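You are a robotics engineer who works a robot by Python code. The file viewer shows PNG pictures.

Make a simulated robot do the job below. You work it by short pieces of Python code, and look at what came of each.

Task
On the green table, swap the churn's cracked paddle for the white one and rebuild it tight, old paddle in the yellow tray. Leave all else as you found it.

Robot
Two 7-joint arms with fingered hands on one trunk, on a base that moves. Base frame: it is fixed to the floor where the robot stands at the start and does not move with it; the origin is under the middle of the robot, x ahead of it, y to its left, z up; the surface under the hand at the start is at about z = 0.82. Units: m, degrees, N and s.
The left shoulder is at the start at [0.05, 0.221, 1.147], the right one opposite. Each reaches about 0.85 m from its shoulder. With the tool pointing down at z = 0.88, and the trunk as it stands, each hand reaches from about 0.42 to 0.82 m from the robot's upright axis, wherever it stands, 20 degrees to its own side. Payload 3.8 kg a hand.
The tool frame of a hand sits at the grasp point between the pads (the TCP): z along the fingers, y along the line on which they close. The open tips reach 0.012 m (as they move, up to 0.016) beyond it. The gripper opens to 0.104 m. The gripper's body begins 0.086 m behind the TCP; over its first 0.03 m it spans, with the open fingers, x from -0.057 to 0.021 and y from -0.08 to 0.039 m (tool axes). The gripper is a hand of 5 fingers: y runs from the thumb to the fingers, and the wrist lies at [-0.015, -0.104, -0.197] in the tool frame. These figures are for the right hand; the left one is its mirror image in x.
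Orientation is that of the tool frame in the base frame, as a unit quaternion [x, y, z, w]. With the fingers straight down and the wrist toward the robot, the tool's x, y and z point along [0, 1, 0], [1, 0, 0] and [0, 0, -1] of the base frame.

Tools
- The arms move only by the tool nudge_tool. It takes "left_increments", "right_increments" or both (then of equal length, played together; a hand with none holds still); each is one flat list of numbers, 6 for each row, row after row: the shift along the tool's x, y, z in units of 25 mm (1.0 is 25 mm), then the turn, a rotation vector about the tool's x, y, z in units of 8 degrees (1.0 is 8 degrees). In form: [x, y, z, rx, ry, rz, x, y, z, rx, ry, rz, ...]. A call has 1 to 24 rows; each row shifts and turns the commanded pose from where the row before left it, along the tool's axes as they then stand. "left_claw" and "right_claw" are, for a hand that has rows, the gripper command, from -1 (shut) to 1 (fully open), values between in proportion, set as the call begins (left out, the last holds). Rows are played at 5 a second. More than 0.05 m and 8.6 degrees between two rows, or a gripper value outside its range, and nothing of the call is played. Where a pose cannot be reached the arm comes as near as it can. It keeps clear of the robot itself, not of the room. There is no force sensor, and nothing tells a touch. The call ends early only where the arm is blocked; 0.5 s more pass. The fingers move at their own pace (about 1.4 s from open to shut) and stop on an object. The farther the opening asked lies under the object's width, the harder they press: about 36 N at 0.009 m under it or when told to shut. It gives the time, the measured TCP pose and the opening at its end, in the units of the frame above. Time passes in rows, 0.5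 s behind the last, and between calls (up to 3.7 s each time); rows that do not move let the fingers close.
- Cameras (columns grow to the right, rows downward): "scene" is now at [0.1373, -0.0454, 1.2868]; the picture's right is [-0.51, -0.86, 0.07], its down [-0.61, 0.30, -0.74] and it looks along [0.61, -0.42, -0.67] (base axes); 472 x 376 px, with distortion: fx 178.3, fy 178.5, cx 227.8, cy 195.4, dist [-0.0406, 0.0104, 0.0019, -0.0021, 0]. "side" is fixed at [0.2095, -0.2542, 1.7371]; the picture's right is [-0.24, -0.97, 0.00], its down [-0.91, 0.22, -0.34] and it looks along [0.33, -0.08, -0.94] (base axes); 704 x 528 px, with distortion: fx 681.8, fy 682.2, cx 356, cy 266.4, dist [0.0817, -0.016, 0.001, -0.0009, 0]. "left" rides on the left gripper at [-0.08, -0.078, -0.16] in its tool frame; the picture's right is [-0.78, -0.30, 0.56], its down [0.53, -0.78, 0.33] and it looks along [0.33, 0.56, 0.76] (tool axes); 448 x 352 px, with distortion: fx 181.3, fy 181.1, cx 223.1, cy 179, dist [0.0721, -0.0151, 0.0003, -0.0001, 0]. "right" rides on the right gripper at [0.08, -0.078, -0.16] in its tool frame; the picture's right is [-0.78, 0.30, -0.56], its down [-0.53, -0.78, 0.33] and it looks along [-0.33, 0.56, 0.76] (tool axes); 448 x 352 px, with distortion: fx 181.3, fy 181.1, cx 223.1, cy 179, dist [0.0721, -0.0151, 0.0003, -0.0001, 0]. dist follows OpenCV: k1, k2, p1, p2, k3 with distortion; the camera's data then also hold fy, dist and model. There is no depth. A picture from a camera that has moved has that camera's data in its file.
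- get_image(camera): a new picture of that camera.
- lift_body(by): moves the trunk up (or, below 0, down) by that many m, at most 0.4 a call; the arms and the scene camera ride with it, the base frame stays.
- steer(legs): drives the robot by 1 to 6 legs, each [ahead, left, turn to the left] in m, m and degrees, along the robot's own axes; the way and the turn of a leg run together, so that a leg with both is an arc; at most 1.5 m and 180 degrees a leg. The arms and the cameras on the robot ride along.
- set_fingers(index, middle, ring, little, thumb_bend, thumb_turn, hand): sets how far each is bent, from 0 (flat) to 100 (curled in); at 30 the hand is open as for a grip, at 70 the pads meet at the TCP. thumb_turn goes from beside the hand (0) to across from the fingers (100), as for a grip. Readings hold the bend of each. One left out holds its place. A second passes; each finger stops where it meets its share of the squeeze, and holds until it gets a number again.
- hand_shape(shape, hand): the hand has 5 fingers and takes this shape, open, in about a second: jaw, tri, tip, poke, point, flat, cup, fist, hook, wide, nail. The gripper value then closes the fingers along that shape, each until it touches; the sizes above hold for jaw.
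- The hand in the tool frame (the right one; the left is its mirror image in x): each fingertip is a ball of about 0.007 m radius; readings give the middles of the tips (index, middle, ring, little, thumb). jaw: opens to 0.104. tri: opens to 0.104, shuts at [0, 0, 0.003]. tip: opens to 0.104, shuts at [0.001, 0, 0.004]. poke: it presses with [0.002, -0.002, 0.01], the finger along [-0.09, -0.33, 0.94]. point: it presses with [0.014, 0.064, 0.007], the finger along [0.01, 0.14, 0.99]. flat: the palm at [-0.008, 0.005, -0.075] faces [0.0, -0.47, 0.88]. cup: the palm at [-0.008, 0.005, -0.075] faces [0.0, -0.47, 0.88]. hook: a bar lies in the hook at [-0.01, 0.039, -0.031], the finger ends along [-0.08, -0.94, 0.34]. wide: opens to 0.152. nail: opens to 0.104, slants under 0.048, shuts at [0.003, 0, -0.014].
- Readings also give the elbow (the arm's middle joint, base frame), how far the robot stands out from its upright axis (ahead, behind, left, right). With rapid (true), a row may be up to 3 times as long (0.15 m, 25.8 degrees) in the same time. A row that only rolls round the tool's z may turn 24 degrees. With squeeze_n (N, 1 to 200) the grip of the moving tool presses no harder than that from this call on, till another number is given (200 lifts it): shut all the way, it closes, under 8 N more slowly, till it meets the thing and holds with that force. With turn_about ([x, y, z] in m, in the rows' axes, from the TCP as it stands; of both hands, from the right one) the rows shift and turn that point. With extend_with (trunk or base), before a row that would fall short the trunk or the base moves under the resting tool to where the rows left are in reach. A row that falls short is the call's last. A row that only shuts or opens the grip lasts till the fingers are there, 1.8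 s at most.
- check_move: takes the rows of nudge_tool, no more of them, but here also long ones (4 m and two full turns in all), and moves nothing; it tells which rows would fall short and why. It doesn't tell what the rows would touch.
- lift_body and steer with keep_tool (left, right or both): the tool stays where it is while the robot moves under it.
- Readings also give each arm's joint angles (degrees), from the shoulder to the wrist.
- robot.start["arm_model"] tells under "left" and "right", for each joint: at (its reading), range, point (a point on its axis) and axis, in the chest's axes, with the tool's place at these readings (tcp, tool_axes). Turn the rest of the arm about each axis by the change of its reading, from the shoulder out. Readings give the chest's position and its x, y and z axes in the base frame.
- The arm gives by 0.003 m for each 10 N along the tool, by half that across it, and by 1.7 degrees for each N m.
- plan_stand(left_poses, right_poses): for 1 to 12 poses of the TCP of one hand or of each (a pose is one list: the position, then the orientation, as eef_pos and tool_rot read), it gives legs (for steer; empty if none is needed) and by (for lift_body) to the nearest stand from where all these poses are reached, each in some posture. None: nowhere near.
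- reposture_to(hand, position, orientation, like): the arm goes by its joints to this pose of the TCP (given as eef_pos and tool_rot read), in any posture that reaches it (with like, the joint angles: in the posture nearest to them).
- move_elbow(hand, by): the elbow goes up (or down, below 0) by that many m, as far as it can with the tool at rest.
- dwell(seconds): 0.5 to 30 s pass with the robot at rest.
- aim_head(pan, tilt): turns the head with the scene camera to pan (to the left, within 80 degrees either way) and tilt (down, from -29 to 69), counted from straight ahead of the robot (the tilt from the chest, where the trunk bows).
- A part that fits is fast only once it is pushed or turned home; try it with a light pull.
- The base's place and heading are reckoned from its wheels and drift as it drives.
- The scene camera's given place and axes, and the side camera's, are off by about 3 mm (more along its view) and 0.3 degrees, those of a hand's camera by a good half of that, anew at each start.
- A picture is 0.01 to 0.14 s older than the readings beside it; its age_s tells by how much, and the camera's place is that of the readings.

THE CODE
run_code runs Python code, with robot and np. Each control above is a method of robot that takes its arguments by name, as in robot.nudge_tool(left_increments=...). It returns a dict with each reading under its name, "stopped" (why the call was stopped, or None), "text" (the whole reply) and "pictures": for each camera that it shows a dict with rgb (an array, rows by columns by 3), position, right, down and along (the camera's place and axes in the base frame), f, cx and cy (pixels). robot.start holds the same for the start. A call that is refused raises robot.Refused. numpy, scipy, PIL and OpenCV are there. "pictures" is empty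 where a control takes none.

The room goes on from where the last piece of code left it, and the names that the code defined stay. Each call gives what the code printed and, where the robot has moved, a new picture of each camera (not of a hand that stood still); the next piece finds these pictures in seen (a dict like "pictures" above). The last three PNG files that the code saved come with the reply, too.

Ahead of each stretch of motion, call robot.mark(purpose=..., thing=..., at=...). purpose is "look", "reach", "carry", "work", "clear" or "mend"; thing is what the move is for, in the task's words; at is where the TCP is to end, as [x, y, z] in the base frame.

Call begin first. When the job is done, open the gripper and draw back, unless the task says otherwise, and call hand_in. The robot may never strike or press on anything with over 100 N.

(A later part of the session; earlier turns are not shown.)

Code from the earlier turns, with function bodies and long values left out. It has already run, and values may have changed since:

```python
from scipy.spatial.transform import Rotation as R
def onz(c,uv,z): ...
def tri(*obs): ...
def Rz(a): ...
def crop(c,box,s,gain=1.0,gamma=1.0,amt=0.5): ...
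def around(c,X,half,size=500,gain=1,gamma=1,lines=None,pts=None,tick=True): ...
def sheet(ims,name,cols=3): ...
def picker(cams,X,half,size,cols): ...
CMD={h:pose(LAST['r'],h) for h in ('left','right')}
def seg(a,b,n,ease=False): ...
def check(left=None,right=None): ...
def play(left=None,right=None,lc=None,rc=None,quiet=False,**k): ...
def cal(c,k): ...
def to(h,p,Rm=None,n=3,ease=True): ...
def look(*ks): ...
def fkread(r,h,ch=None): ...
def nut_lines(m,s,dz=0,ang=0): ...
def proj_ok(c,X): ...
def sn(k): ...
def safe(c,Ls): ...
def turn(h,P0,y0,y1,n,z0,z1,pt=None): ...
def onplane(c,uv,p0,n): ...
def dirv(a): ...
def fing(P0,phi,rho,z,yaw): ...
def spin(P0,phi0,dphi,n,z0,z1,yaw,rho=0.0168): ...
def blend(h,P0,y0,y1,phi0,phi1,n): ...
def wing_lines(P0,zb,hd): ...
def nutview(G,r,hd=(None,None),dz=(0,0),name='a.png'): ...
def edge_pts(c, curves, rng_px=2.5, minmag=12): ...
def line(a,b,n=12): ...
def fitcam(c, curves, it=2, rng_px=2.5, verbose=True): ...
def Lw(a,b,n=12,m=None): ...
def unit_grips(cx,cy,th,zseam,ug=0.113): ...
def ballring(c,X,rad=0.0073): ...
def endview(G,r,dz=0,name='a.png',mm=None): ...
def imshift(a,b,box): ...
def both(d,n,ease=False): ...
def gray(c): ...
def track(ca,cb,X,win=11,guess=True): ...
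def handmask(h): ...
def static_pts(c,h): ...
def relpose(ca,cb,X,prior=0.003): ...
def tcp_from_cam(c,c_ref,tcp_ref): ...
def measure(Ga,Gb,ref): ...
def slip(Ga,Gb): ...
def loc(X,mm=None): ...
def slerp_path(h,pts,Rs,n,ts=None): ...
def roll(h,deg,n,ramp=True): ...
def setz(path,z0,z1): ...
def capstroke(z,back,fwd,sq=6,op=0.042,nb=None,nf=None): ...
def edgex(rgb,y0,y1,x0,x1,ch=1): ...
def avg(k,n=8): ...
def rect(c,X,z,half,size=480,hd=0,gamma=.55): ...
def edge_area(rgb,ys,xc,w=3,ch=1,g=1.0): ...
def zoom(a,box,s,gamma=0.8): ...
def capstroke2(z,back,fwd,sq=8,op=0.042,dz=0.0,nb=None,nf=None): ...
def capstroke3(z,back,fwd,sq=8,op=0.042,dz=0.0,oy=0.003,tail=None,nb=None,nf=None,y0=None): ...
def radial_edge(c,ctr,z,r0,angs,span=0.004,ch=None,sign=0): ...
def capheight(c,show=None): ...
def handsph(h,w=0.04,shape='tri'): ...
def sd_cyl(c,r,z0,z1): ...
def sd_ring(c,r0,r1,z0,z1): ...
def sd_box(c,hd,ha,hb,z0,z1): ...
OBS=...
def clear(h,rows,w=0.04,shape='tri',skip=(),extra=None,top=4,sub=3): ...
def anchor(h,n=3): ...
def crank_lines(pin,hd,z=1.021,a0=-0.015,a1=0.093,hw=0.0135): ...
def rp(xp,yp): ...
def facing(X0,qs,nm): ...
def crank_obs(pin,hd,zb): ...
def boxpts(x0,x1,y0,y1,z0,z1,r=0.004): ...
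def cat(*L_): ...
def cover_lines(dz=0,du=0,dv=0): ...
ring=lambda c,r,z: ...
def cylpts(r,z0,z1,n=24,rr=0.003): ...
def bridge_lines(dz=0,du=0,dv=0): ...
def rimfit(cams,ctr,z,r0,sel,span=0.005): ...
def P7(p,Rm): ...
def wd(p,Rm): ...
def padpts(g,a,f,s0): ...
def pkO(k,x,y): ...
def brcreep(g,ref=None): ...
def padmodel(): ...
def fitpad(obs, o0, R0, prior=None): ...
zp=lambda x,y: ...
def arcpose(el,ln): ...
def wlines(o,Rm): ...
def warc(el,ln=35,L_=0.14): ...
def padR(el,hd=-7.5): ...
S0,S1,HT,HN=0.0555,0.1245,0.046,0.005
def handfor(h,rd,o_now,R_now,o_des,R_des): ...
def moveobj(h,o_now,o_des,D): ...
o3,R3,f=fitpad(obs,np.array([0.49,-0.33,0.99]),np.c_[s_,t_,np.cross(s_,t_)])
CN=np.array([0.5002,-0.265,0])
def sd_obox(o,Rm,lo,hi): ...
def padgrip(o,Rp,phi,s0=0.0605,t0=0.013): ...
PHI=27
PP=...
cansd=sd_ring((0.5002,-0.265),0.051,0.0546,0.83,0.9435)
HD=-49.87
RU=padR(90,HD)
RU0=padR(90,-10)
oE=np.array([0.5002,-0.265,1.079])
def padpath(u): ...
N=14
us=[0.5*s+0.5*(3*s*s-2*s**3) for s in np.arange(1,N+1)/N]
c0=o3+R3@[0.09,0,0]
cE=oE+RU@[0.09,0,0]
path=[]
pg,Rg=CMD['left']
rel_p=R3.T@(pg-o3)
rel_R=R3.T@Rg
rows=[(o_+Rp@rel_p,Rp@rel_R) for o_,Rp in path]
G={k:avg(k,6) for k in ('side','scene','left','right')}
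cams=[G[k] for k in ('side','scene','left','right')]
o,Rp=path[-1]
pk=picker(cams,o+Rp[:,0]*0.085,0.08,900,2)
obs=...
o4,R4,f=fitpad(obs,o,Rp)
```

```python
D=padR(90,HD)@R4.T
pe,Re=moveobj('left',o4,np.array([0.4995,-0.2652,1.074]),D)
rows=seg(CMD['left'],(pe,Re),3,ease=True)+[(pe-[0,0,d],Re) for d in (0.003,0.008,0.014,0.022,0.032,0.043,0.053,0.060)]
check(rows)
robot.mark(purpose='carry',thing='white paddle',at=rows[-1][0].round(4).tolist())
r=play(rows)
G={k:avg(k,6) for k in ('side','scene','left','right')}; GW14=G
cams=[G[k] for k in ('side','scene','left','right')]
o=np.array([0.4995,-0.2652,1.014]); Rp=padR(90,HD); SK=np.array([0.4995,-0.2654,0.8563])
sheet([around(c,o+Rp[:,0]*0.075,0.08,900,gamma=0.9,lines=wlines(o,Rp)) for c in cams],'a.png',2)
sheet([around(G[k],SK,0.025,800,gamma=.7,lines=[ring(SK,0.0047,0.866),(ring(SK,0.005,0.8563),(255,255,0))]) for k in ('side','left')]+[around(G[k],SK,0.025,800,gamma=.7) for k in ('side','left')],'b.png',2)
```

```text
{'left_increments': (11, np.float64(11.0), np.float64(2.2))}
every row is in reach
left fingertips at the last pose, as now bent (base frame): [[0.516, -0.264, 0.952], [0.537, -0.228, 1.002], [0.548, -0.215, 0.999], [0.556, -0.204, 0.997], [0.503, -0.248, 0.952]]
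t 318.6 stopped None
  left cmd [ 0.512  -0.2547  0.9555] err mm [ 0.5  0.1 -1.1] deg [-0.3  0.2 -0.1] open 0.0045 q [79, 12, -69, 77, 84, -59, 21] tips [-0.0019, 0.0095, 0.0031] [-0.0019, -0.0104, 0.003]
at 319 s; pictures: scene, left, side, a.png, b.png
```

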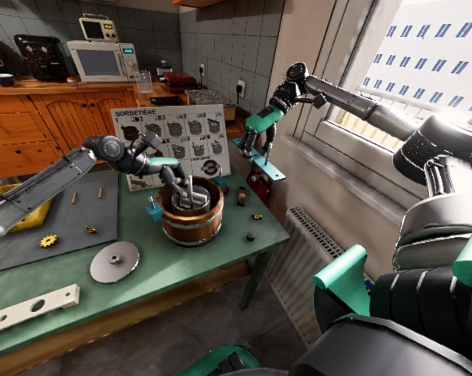

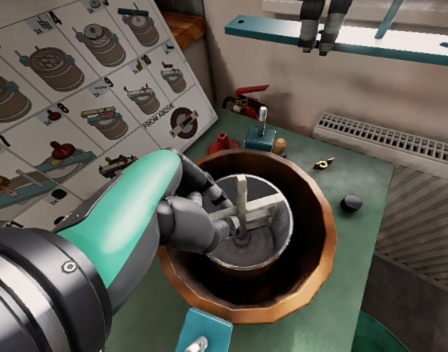

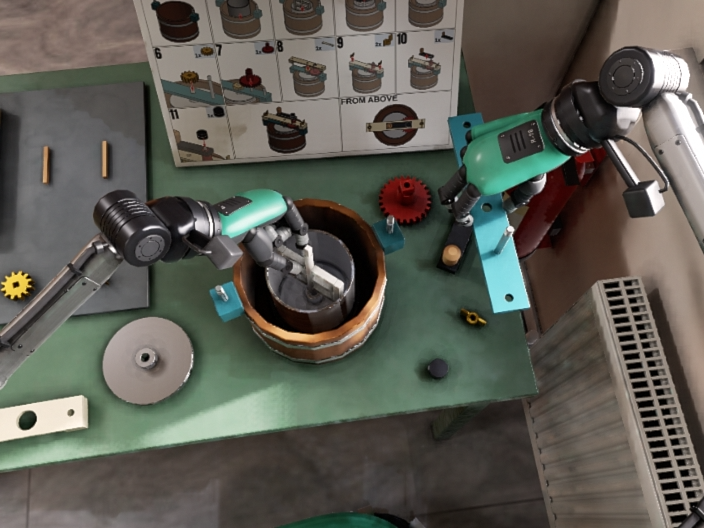

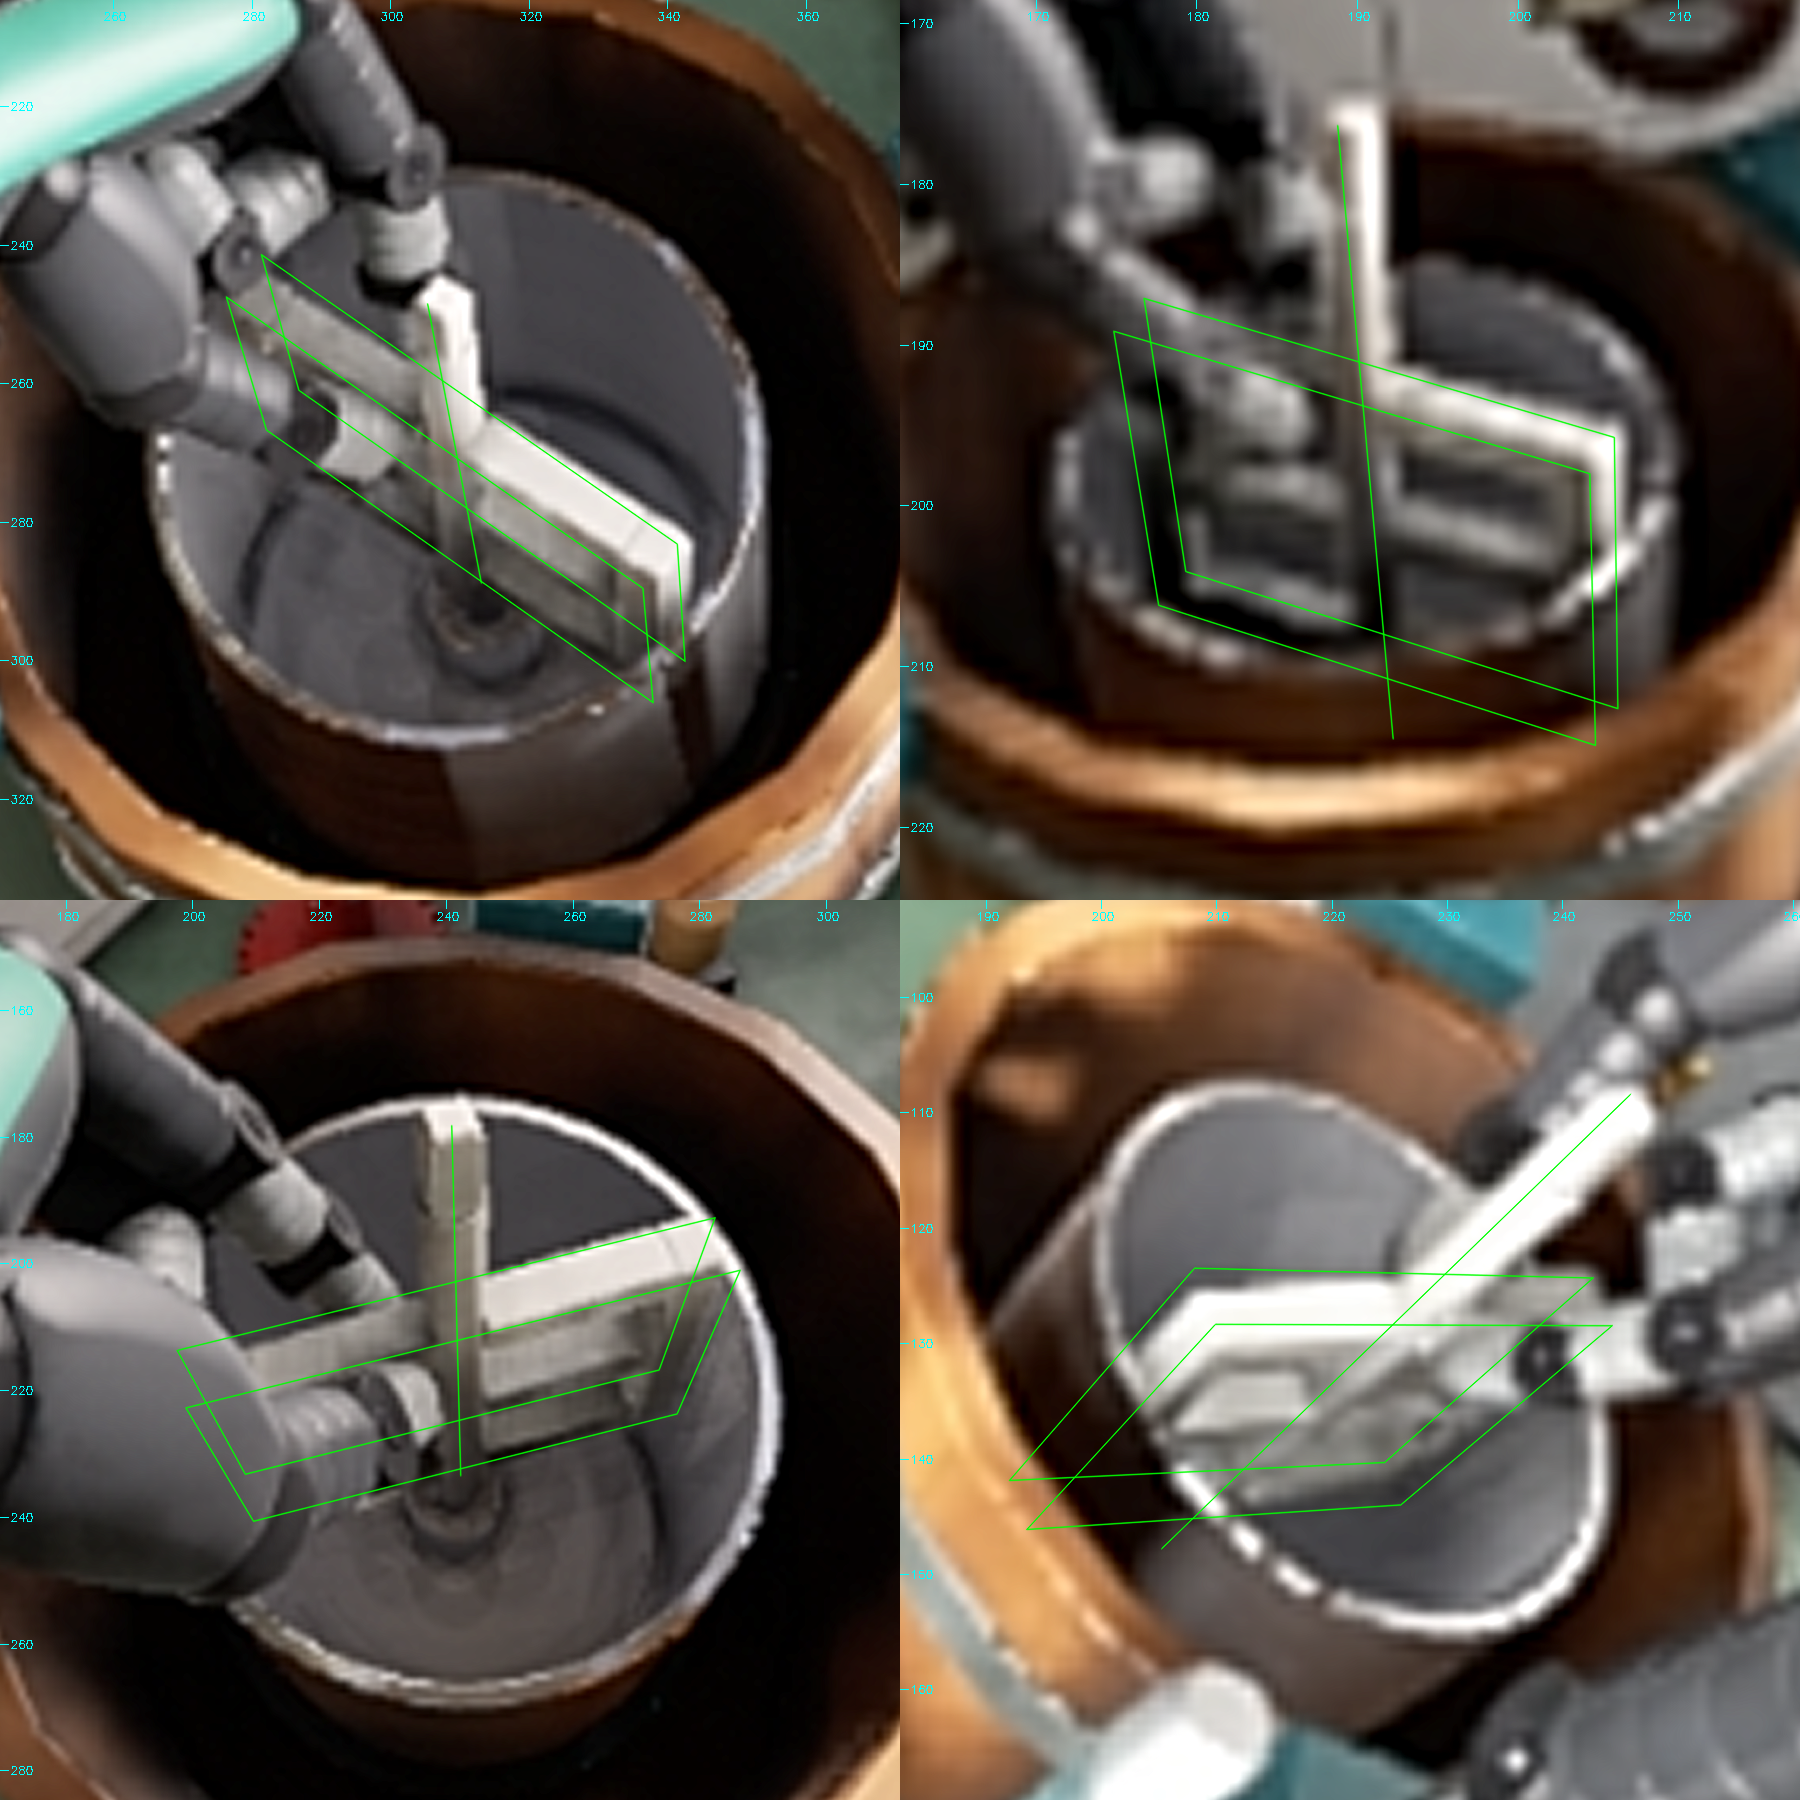

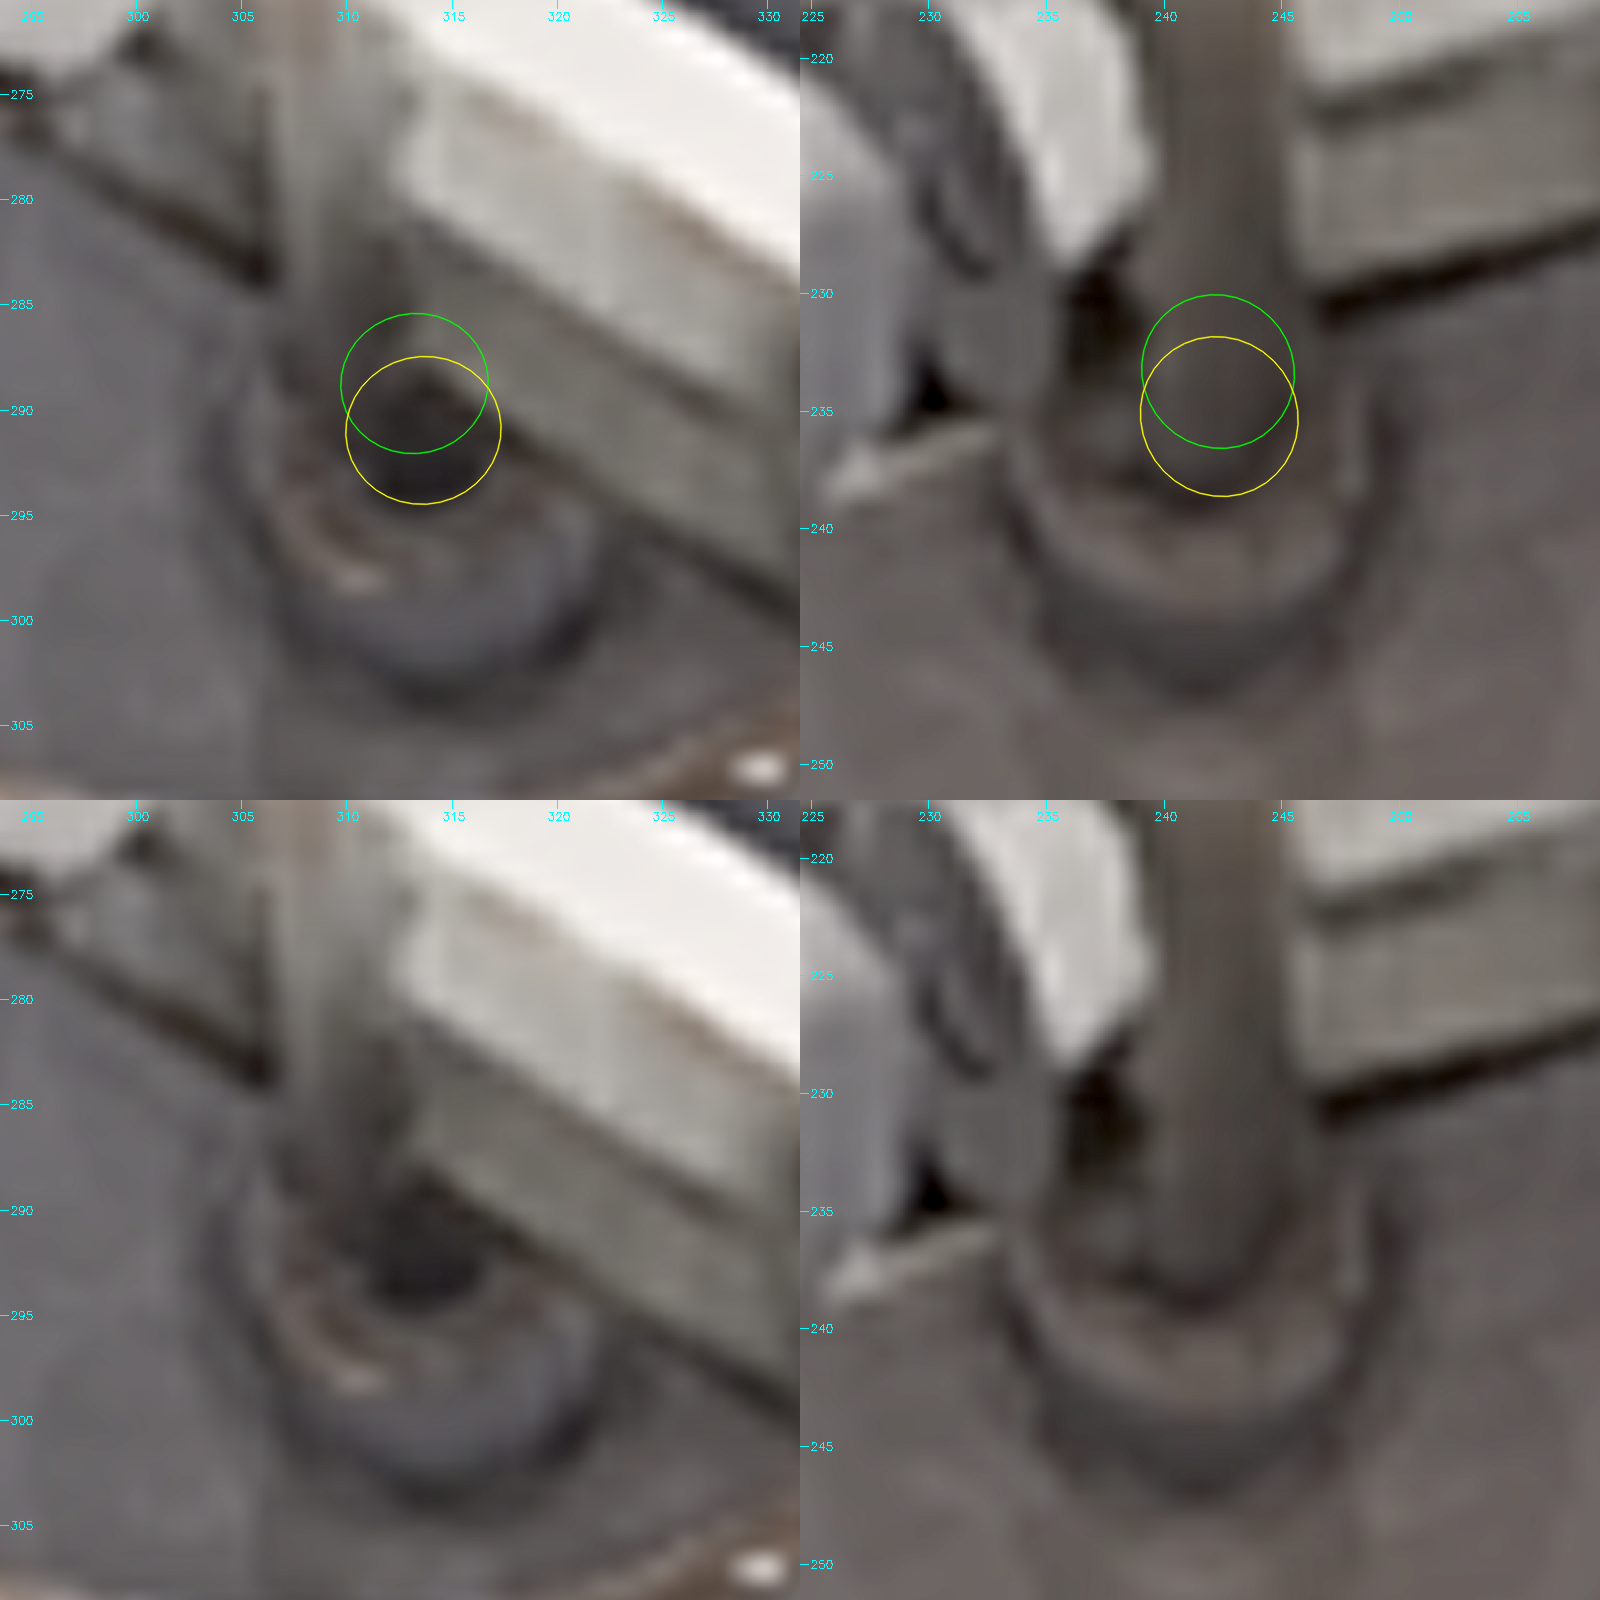

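```python
G={k:avg(k,16) for k in ('side','left')}; G.update({k:GW14[k] for k in ('scene','right')}); GW14=G
def stretch(im,lo,hi): return np.clip((im.astype(float)-lo)/(hi-lo)*255,0,255).astype(np.uint8)
cams=[G[k] for k in ('side','scene','left','right')]
ims=[]
for k in ('side','left'):
    c=dict(G[k]); c['rgb']=stretch(c['rgb'],10,110); ims.append(around(c,SK+[0,0,0.008],0.02,800))
sheet(ims,'a.png',2)
sheet([around(c,o+Rp[:,0]*0.04,0.06,900,gamma=0.9) for c in cams],'b.png',2)
```

```text
at 319 s; pictures: a.png, b.png
```

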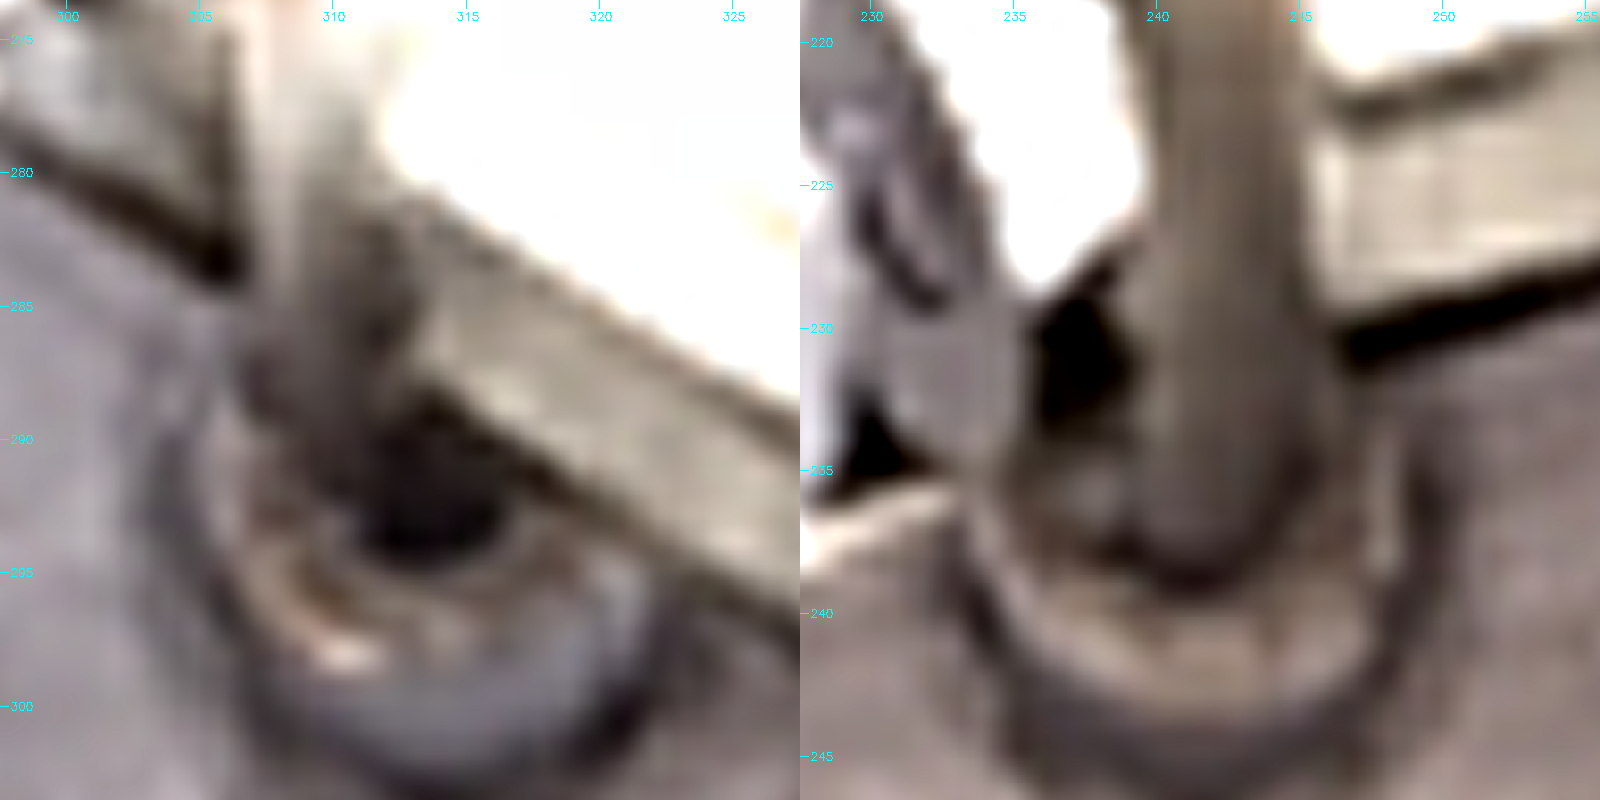

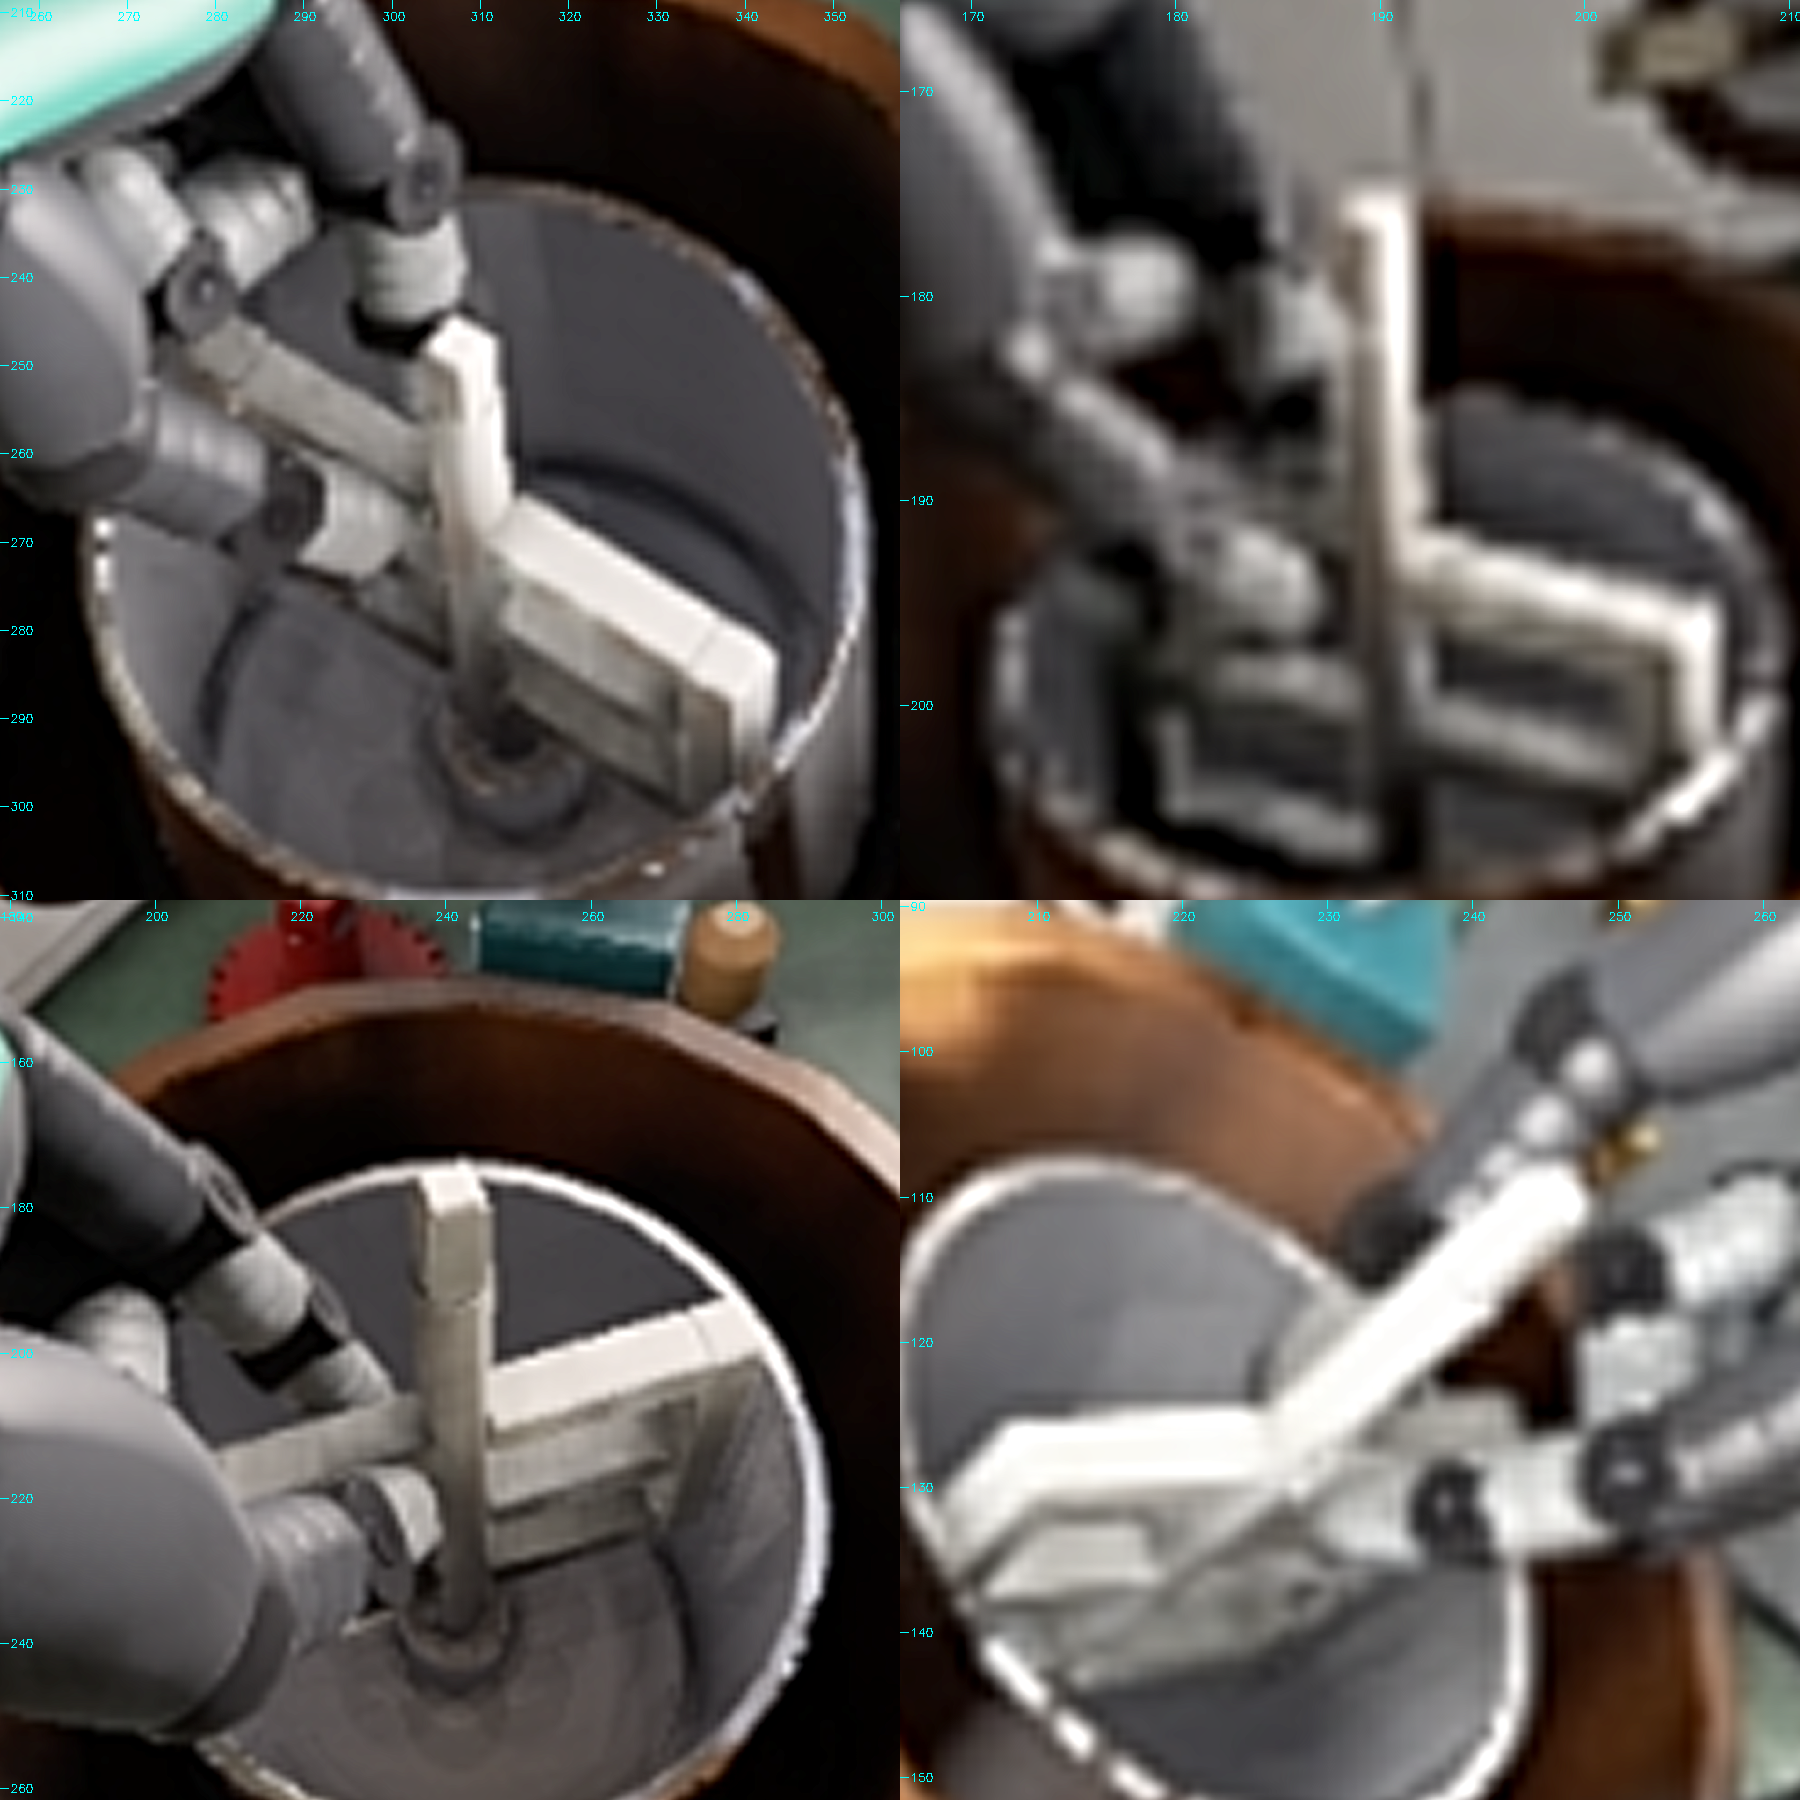

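```python
pk=picker(cams,o+Rp[:,0]*0.04,0.06,900,2)
for k,ut,us_ in (('side',(310.2,288.2),(313.5,291.0)),('left',(241.9,235.2),(241.1,236.0))):
    a_=onz(G[k],ut,0.8655); b_=onz(G[k],us_,0.8563); print(k,a_.round(4),b_.round(4),((a_-b_)*1000).round(1))
top,res=tri(pk(462,345),pk(1378,205),pk(455,1190),pk(1563,1185)); print('top',top,res)
obs=[(*pk(462,345),(0,0,0)),(*pk(1378,205),(0,0,0)),(*pk(455,1190),(0,0,0)),(*pk(1563,1185),(0,0,0)),(G['side'],(310.2,288.2),(0.148,0,0)),(G['left'],(241.9,235.2),(0.148,0,0)),
(*pk(778,655),(S0,-HT,HN)),(*pk(735,702),(S0,-HT,-HN)),(*pk(1716,600),(S0,-HT,HN)),(*pk(1678,650),(S0,-HT,-HN)),(*pk(740,1293),(S0,-HT,HN)),(*pk(768,1350),(S0,-HT,-HN)),(*pk(1012,1420),(S0,-HT,-HN)),(*pk(1040,1495),(S0,-HT,HN))]
o5,R5,f=fitpad(obs,o,Rp); print(o5,R5[:,0],'head',np.degrees(np.arctan2(R5[1,1],R5[0,1])),'tip',o5+R5[:,0]*0.148); print(f.reshape(-1,2).round(1).tolist())
```

```text
side [ 0.5013 -0.2617  0.8655] [ 0.4995 -0.2652  0.8563] [1.9 3.6 9.2]
left [ 0.4989 -0.2628  0.8655] [ 0.5006 -0.2635  0.8563] [-1.7  0.7  9.2]
top [ 0.4999 -0.2672  1.0131] [-1.   0.3 -0.5  0.8  0.1 -0.9 -0.7  0.4]
[ 0.49979462 -0.26742982  1.01299546] [ 0.00168957  0.03384568 -0.99942564] head 43.210212739071466 tip [ 0.50004468 -0.26242066  0.86508047]
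[[-0.7, 0.4], [-0.4, 0.8], [0.4, -1.1], [-0.8, 0.4], [0.8, 0.9], [-0.8, -0.1], [-1.2, -1.2], [-0.9, 0.0], [-0.2, 0.7], [0.4, 0.5], [-0.0, -0.4], [0.5, -0.4], [-0.3, 0.1], [-0.2, -0.1]]
at 319 s; pictures: none, as the robot has not moved
```

```python
def wfull(o,Rm,c):
    Ls=wlines(o,Rm)[1:]
    v=o+Rm[:,0]*0.1-c['position']; e=np.cross(v,Rm[:,0]); e/=np.linalg.norm(e)
    for sg in(-1,1): Ls.append((np.array([o+Rm[:,0]*s+sg*0.0048*e for s in (0.0165,0.148)]),(255,0,0)))
    a=np.linspace(0,2*np.pi,25)
    Ls.append((o+Rm[:,0]*0.148+0.0048*(np.outer(np.cos(a),Rm[:,1])+np.outer(np.sin(a),Rm[:,2])),(255,0,0)))
    Ls.append((o+np.array([[0,-1,-1],[0,1,-1],[0,1,1],[0,-1,1],[0,-1,-1]])*0.0036@Rm.T,(255,0,0)))
    return Ls
CN=np.array([0.4995,-0.2654,0])
ex=[(ring(CN,0.0546,0.9435),(255,255,0)),(ring(CN,0.011,0.8563),(255,255,0))]
sheet([around(G[k],o+Rp[:,0]*0.07,0.06,950,gamma=.65,lines=wfull(o5,R5,G[k])+ex) for k in ('side','left')]+[around(G[k],o+Rp[:,0]*0.07,0.06,950,gamma=.65) for k in ('side','left')],'a.png',2)
```

```text
at 319 s; pictures: a.png
```

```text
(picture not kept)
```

```python
topn=np.array([0.4993,-0.2680,1.013]); tipn=np.array([0.4995,-0.2632,0.865])
s_=(tipn-topn)/np.linalg.norm(tipn-topn); D=R.from_rotvec(np.cross(s_,[0,0,-1.0])).as_matrix()
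pe,Re=moveobj('left',tipn,np.array([0.4995,-0.2654,0.8595]),D)
r=play(to('left',pe,Re,3))
G={k:avg(k,12) for k in ('side','scene','left','right')}; GW15=G
ims=[]
for GG_ in (GW14,G):
  for k in ('side','left'):
    c=dict(GG_[k]); c['rgb']=stretch(c['rgb'],10,130); ims.append(crop(c,(295,270,330,305) if k=='side' else (224,215,259,250),24))
sheet(ims,'a.png',2)
o=np.array([0.4995,-0.2654,1.0075]); Rp=padR(90,-47)
sheet([around(G[k],o+Rp[:,0]*0.07,0.06,950,gamma=.65,lines=wfull(o,Rp,G[k])+ex) for k in ('side','left','scene','right')],'b.png',2)
```

```text
t 319.5 stopped None
  left cmd [ 0.5121 -0.254   0.9497] err mm [ 0.5 -0.7 -0.5] deg [ 0.1 -0.1  0. ] open 0.0045 q [77, 13, -68, 77, 84, -58, 20] tips [-0.0019, 0.0095, 0.0031] [-0.0008, -0.0111, 0.0029]
at 320 s; pictures: scene, left, side, a.png, b.png
```

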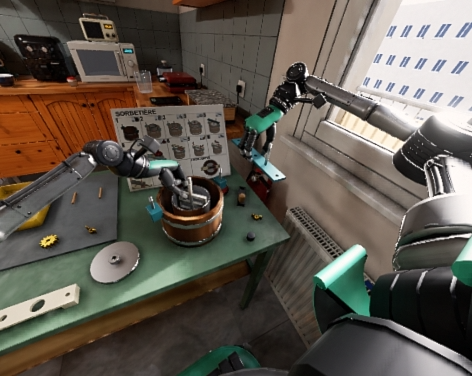

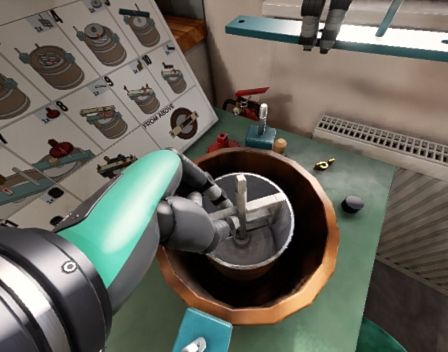

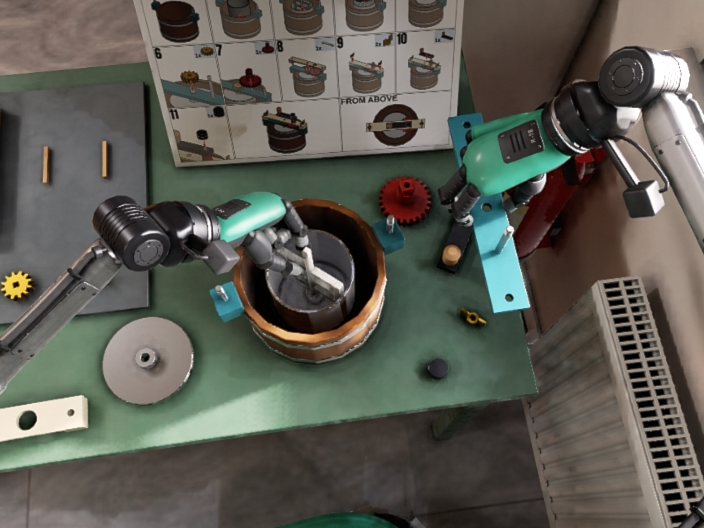

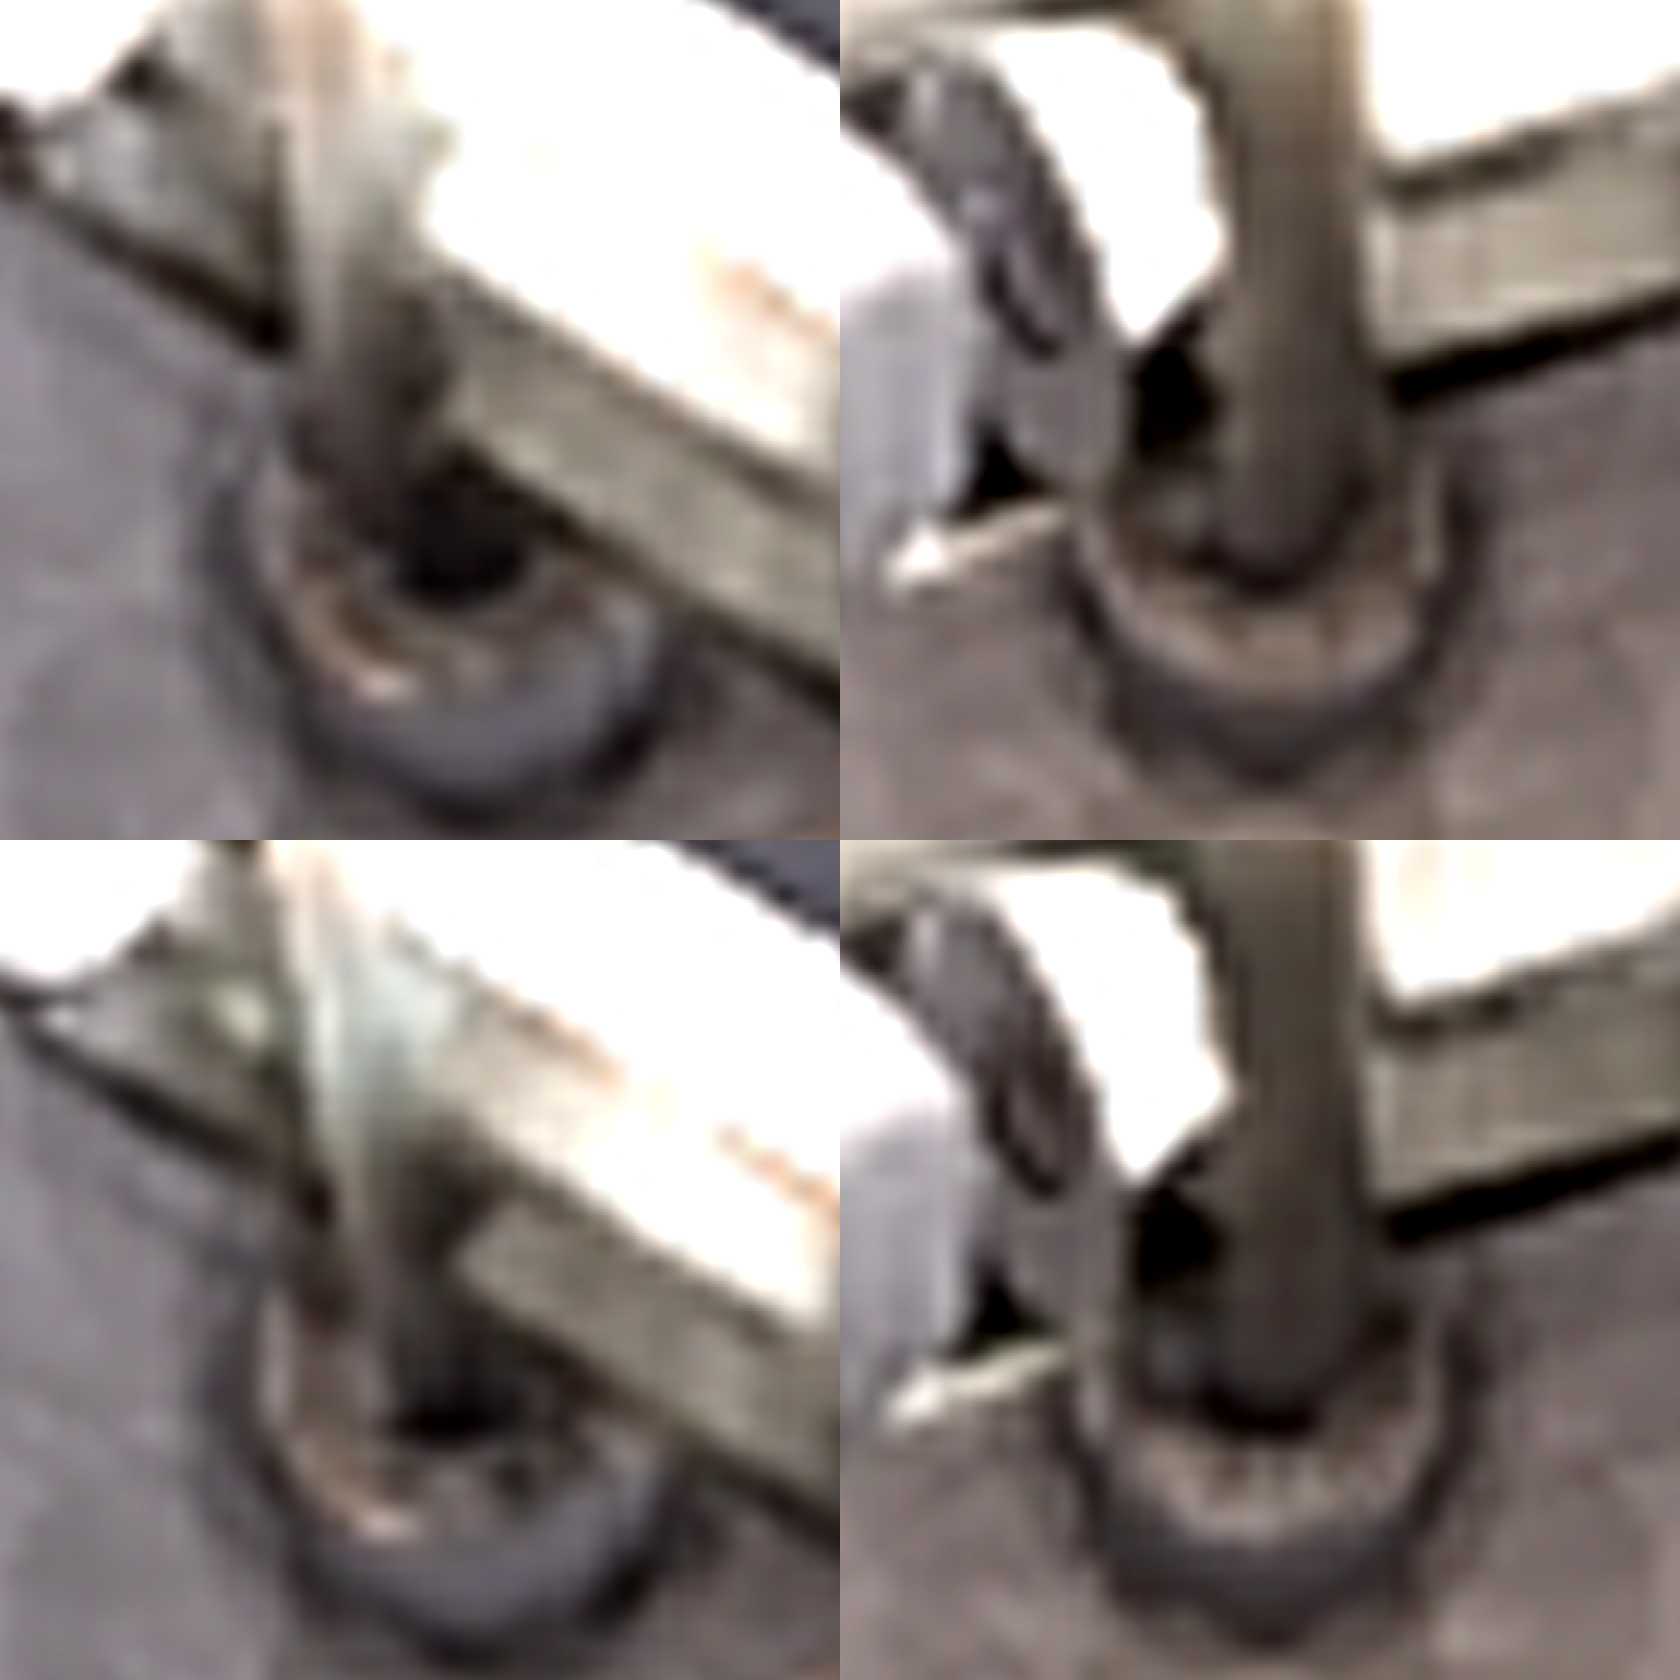

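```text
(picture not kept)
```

```python
p0,R0=CMD['left']
rows=[(p0-[0,0,d],R0) for d in (0.002,0.005,0.009,0.013)]
robot.mark(purpose='carry',thing='white paddle',at=rows[-1][0].round(4).tolist())
r=play(rows)
G={k:avg(k,8) for k in ('side','scene','left','right')}; GW16=G
o=np.array([0.4995,-0.2654,0.9945]); Rp=padR(90,-47)
sheet([around(G[k],o+Rp[:,0]*0.05,0.06,950,gamma=.65,lines=wfull(o,Rp,G[k])+ex) for k in ('side','left','scene','right')],'b.png',2)
sheet([around(G[k],np.array([0.55,-0.215,0.96]),0.06,800,gamma=.65) for k in ('scene','right')],'a.png',2)
print(imshift(GW15['left']['rgb'],G['left']['rgb'],(232,180,250,200)),imshift(GW15['left']['rgb'],G['left']['rgb'],(248,200,270,222)))
```

```text
t 320.7 stopped None
  left cmd [ 0.5121 -0.254   0.9367] err mm [ 0.2  0.3 -0.9] deg [0. 0. 0.] open 0.0045 q [76, 13, -69, 77, 84, -57, 19] tips [-0.0019, 0.0095, 0.0031] [-0.0008, -0.0111, 0.0029]
(array([0.38, 2.13], dtype=float32), 0.92) (array([0.44, 1.35], dtype=float32), 0.965)
at 321 s; pictures: scene, left, side, b.png, a.png
```

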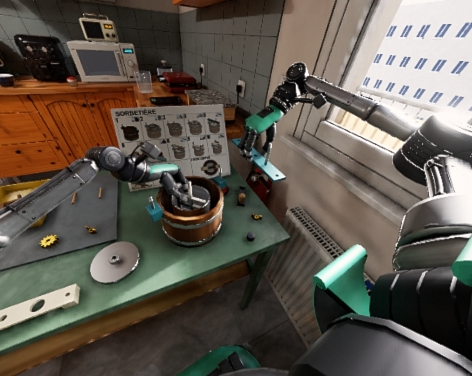

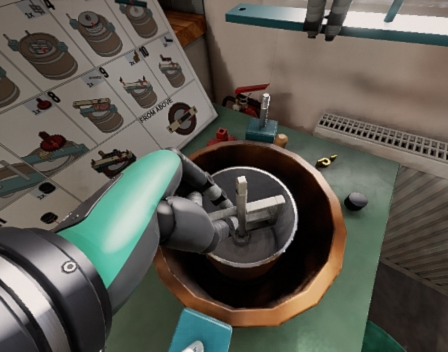

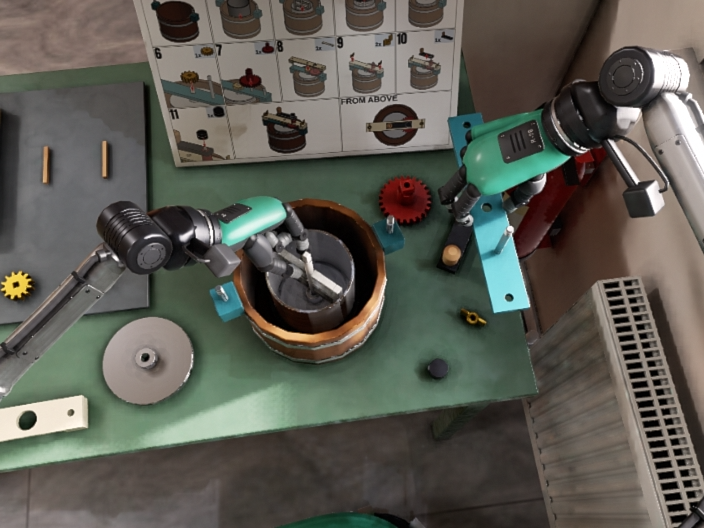

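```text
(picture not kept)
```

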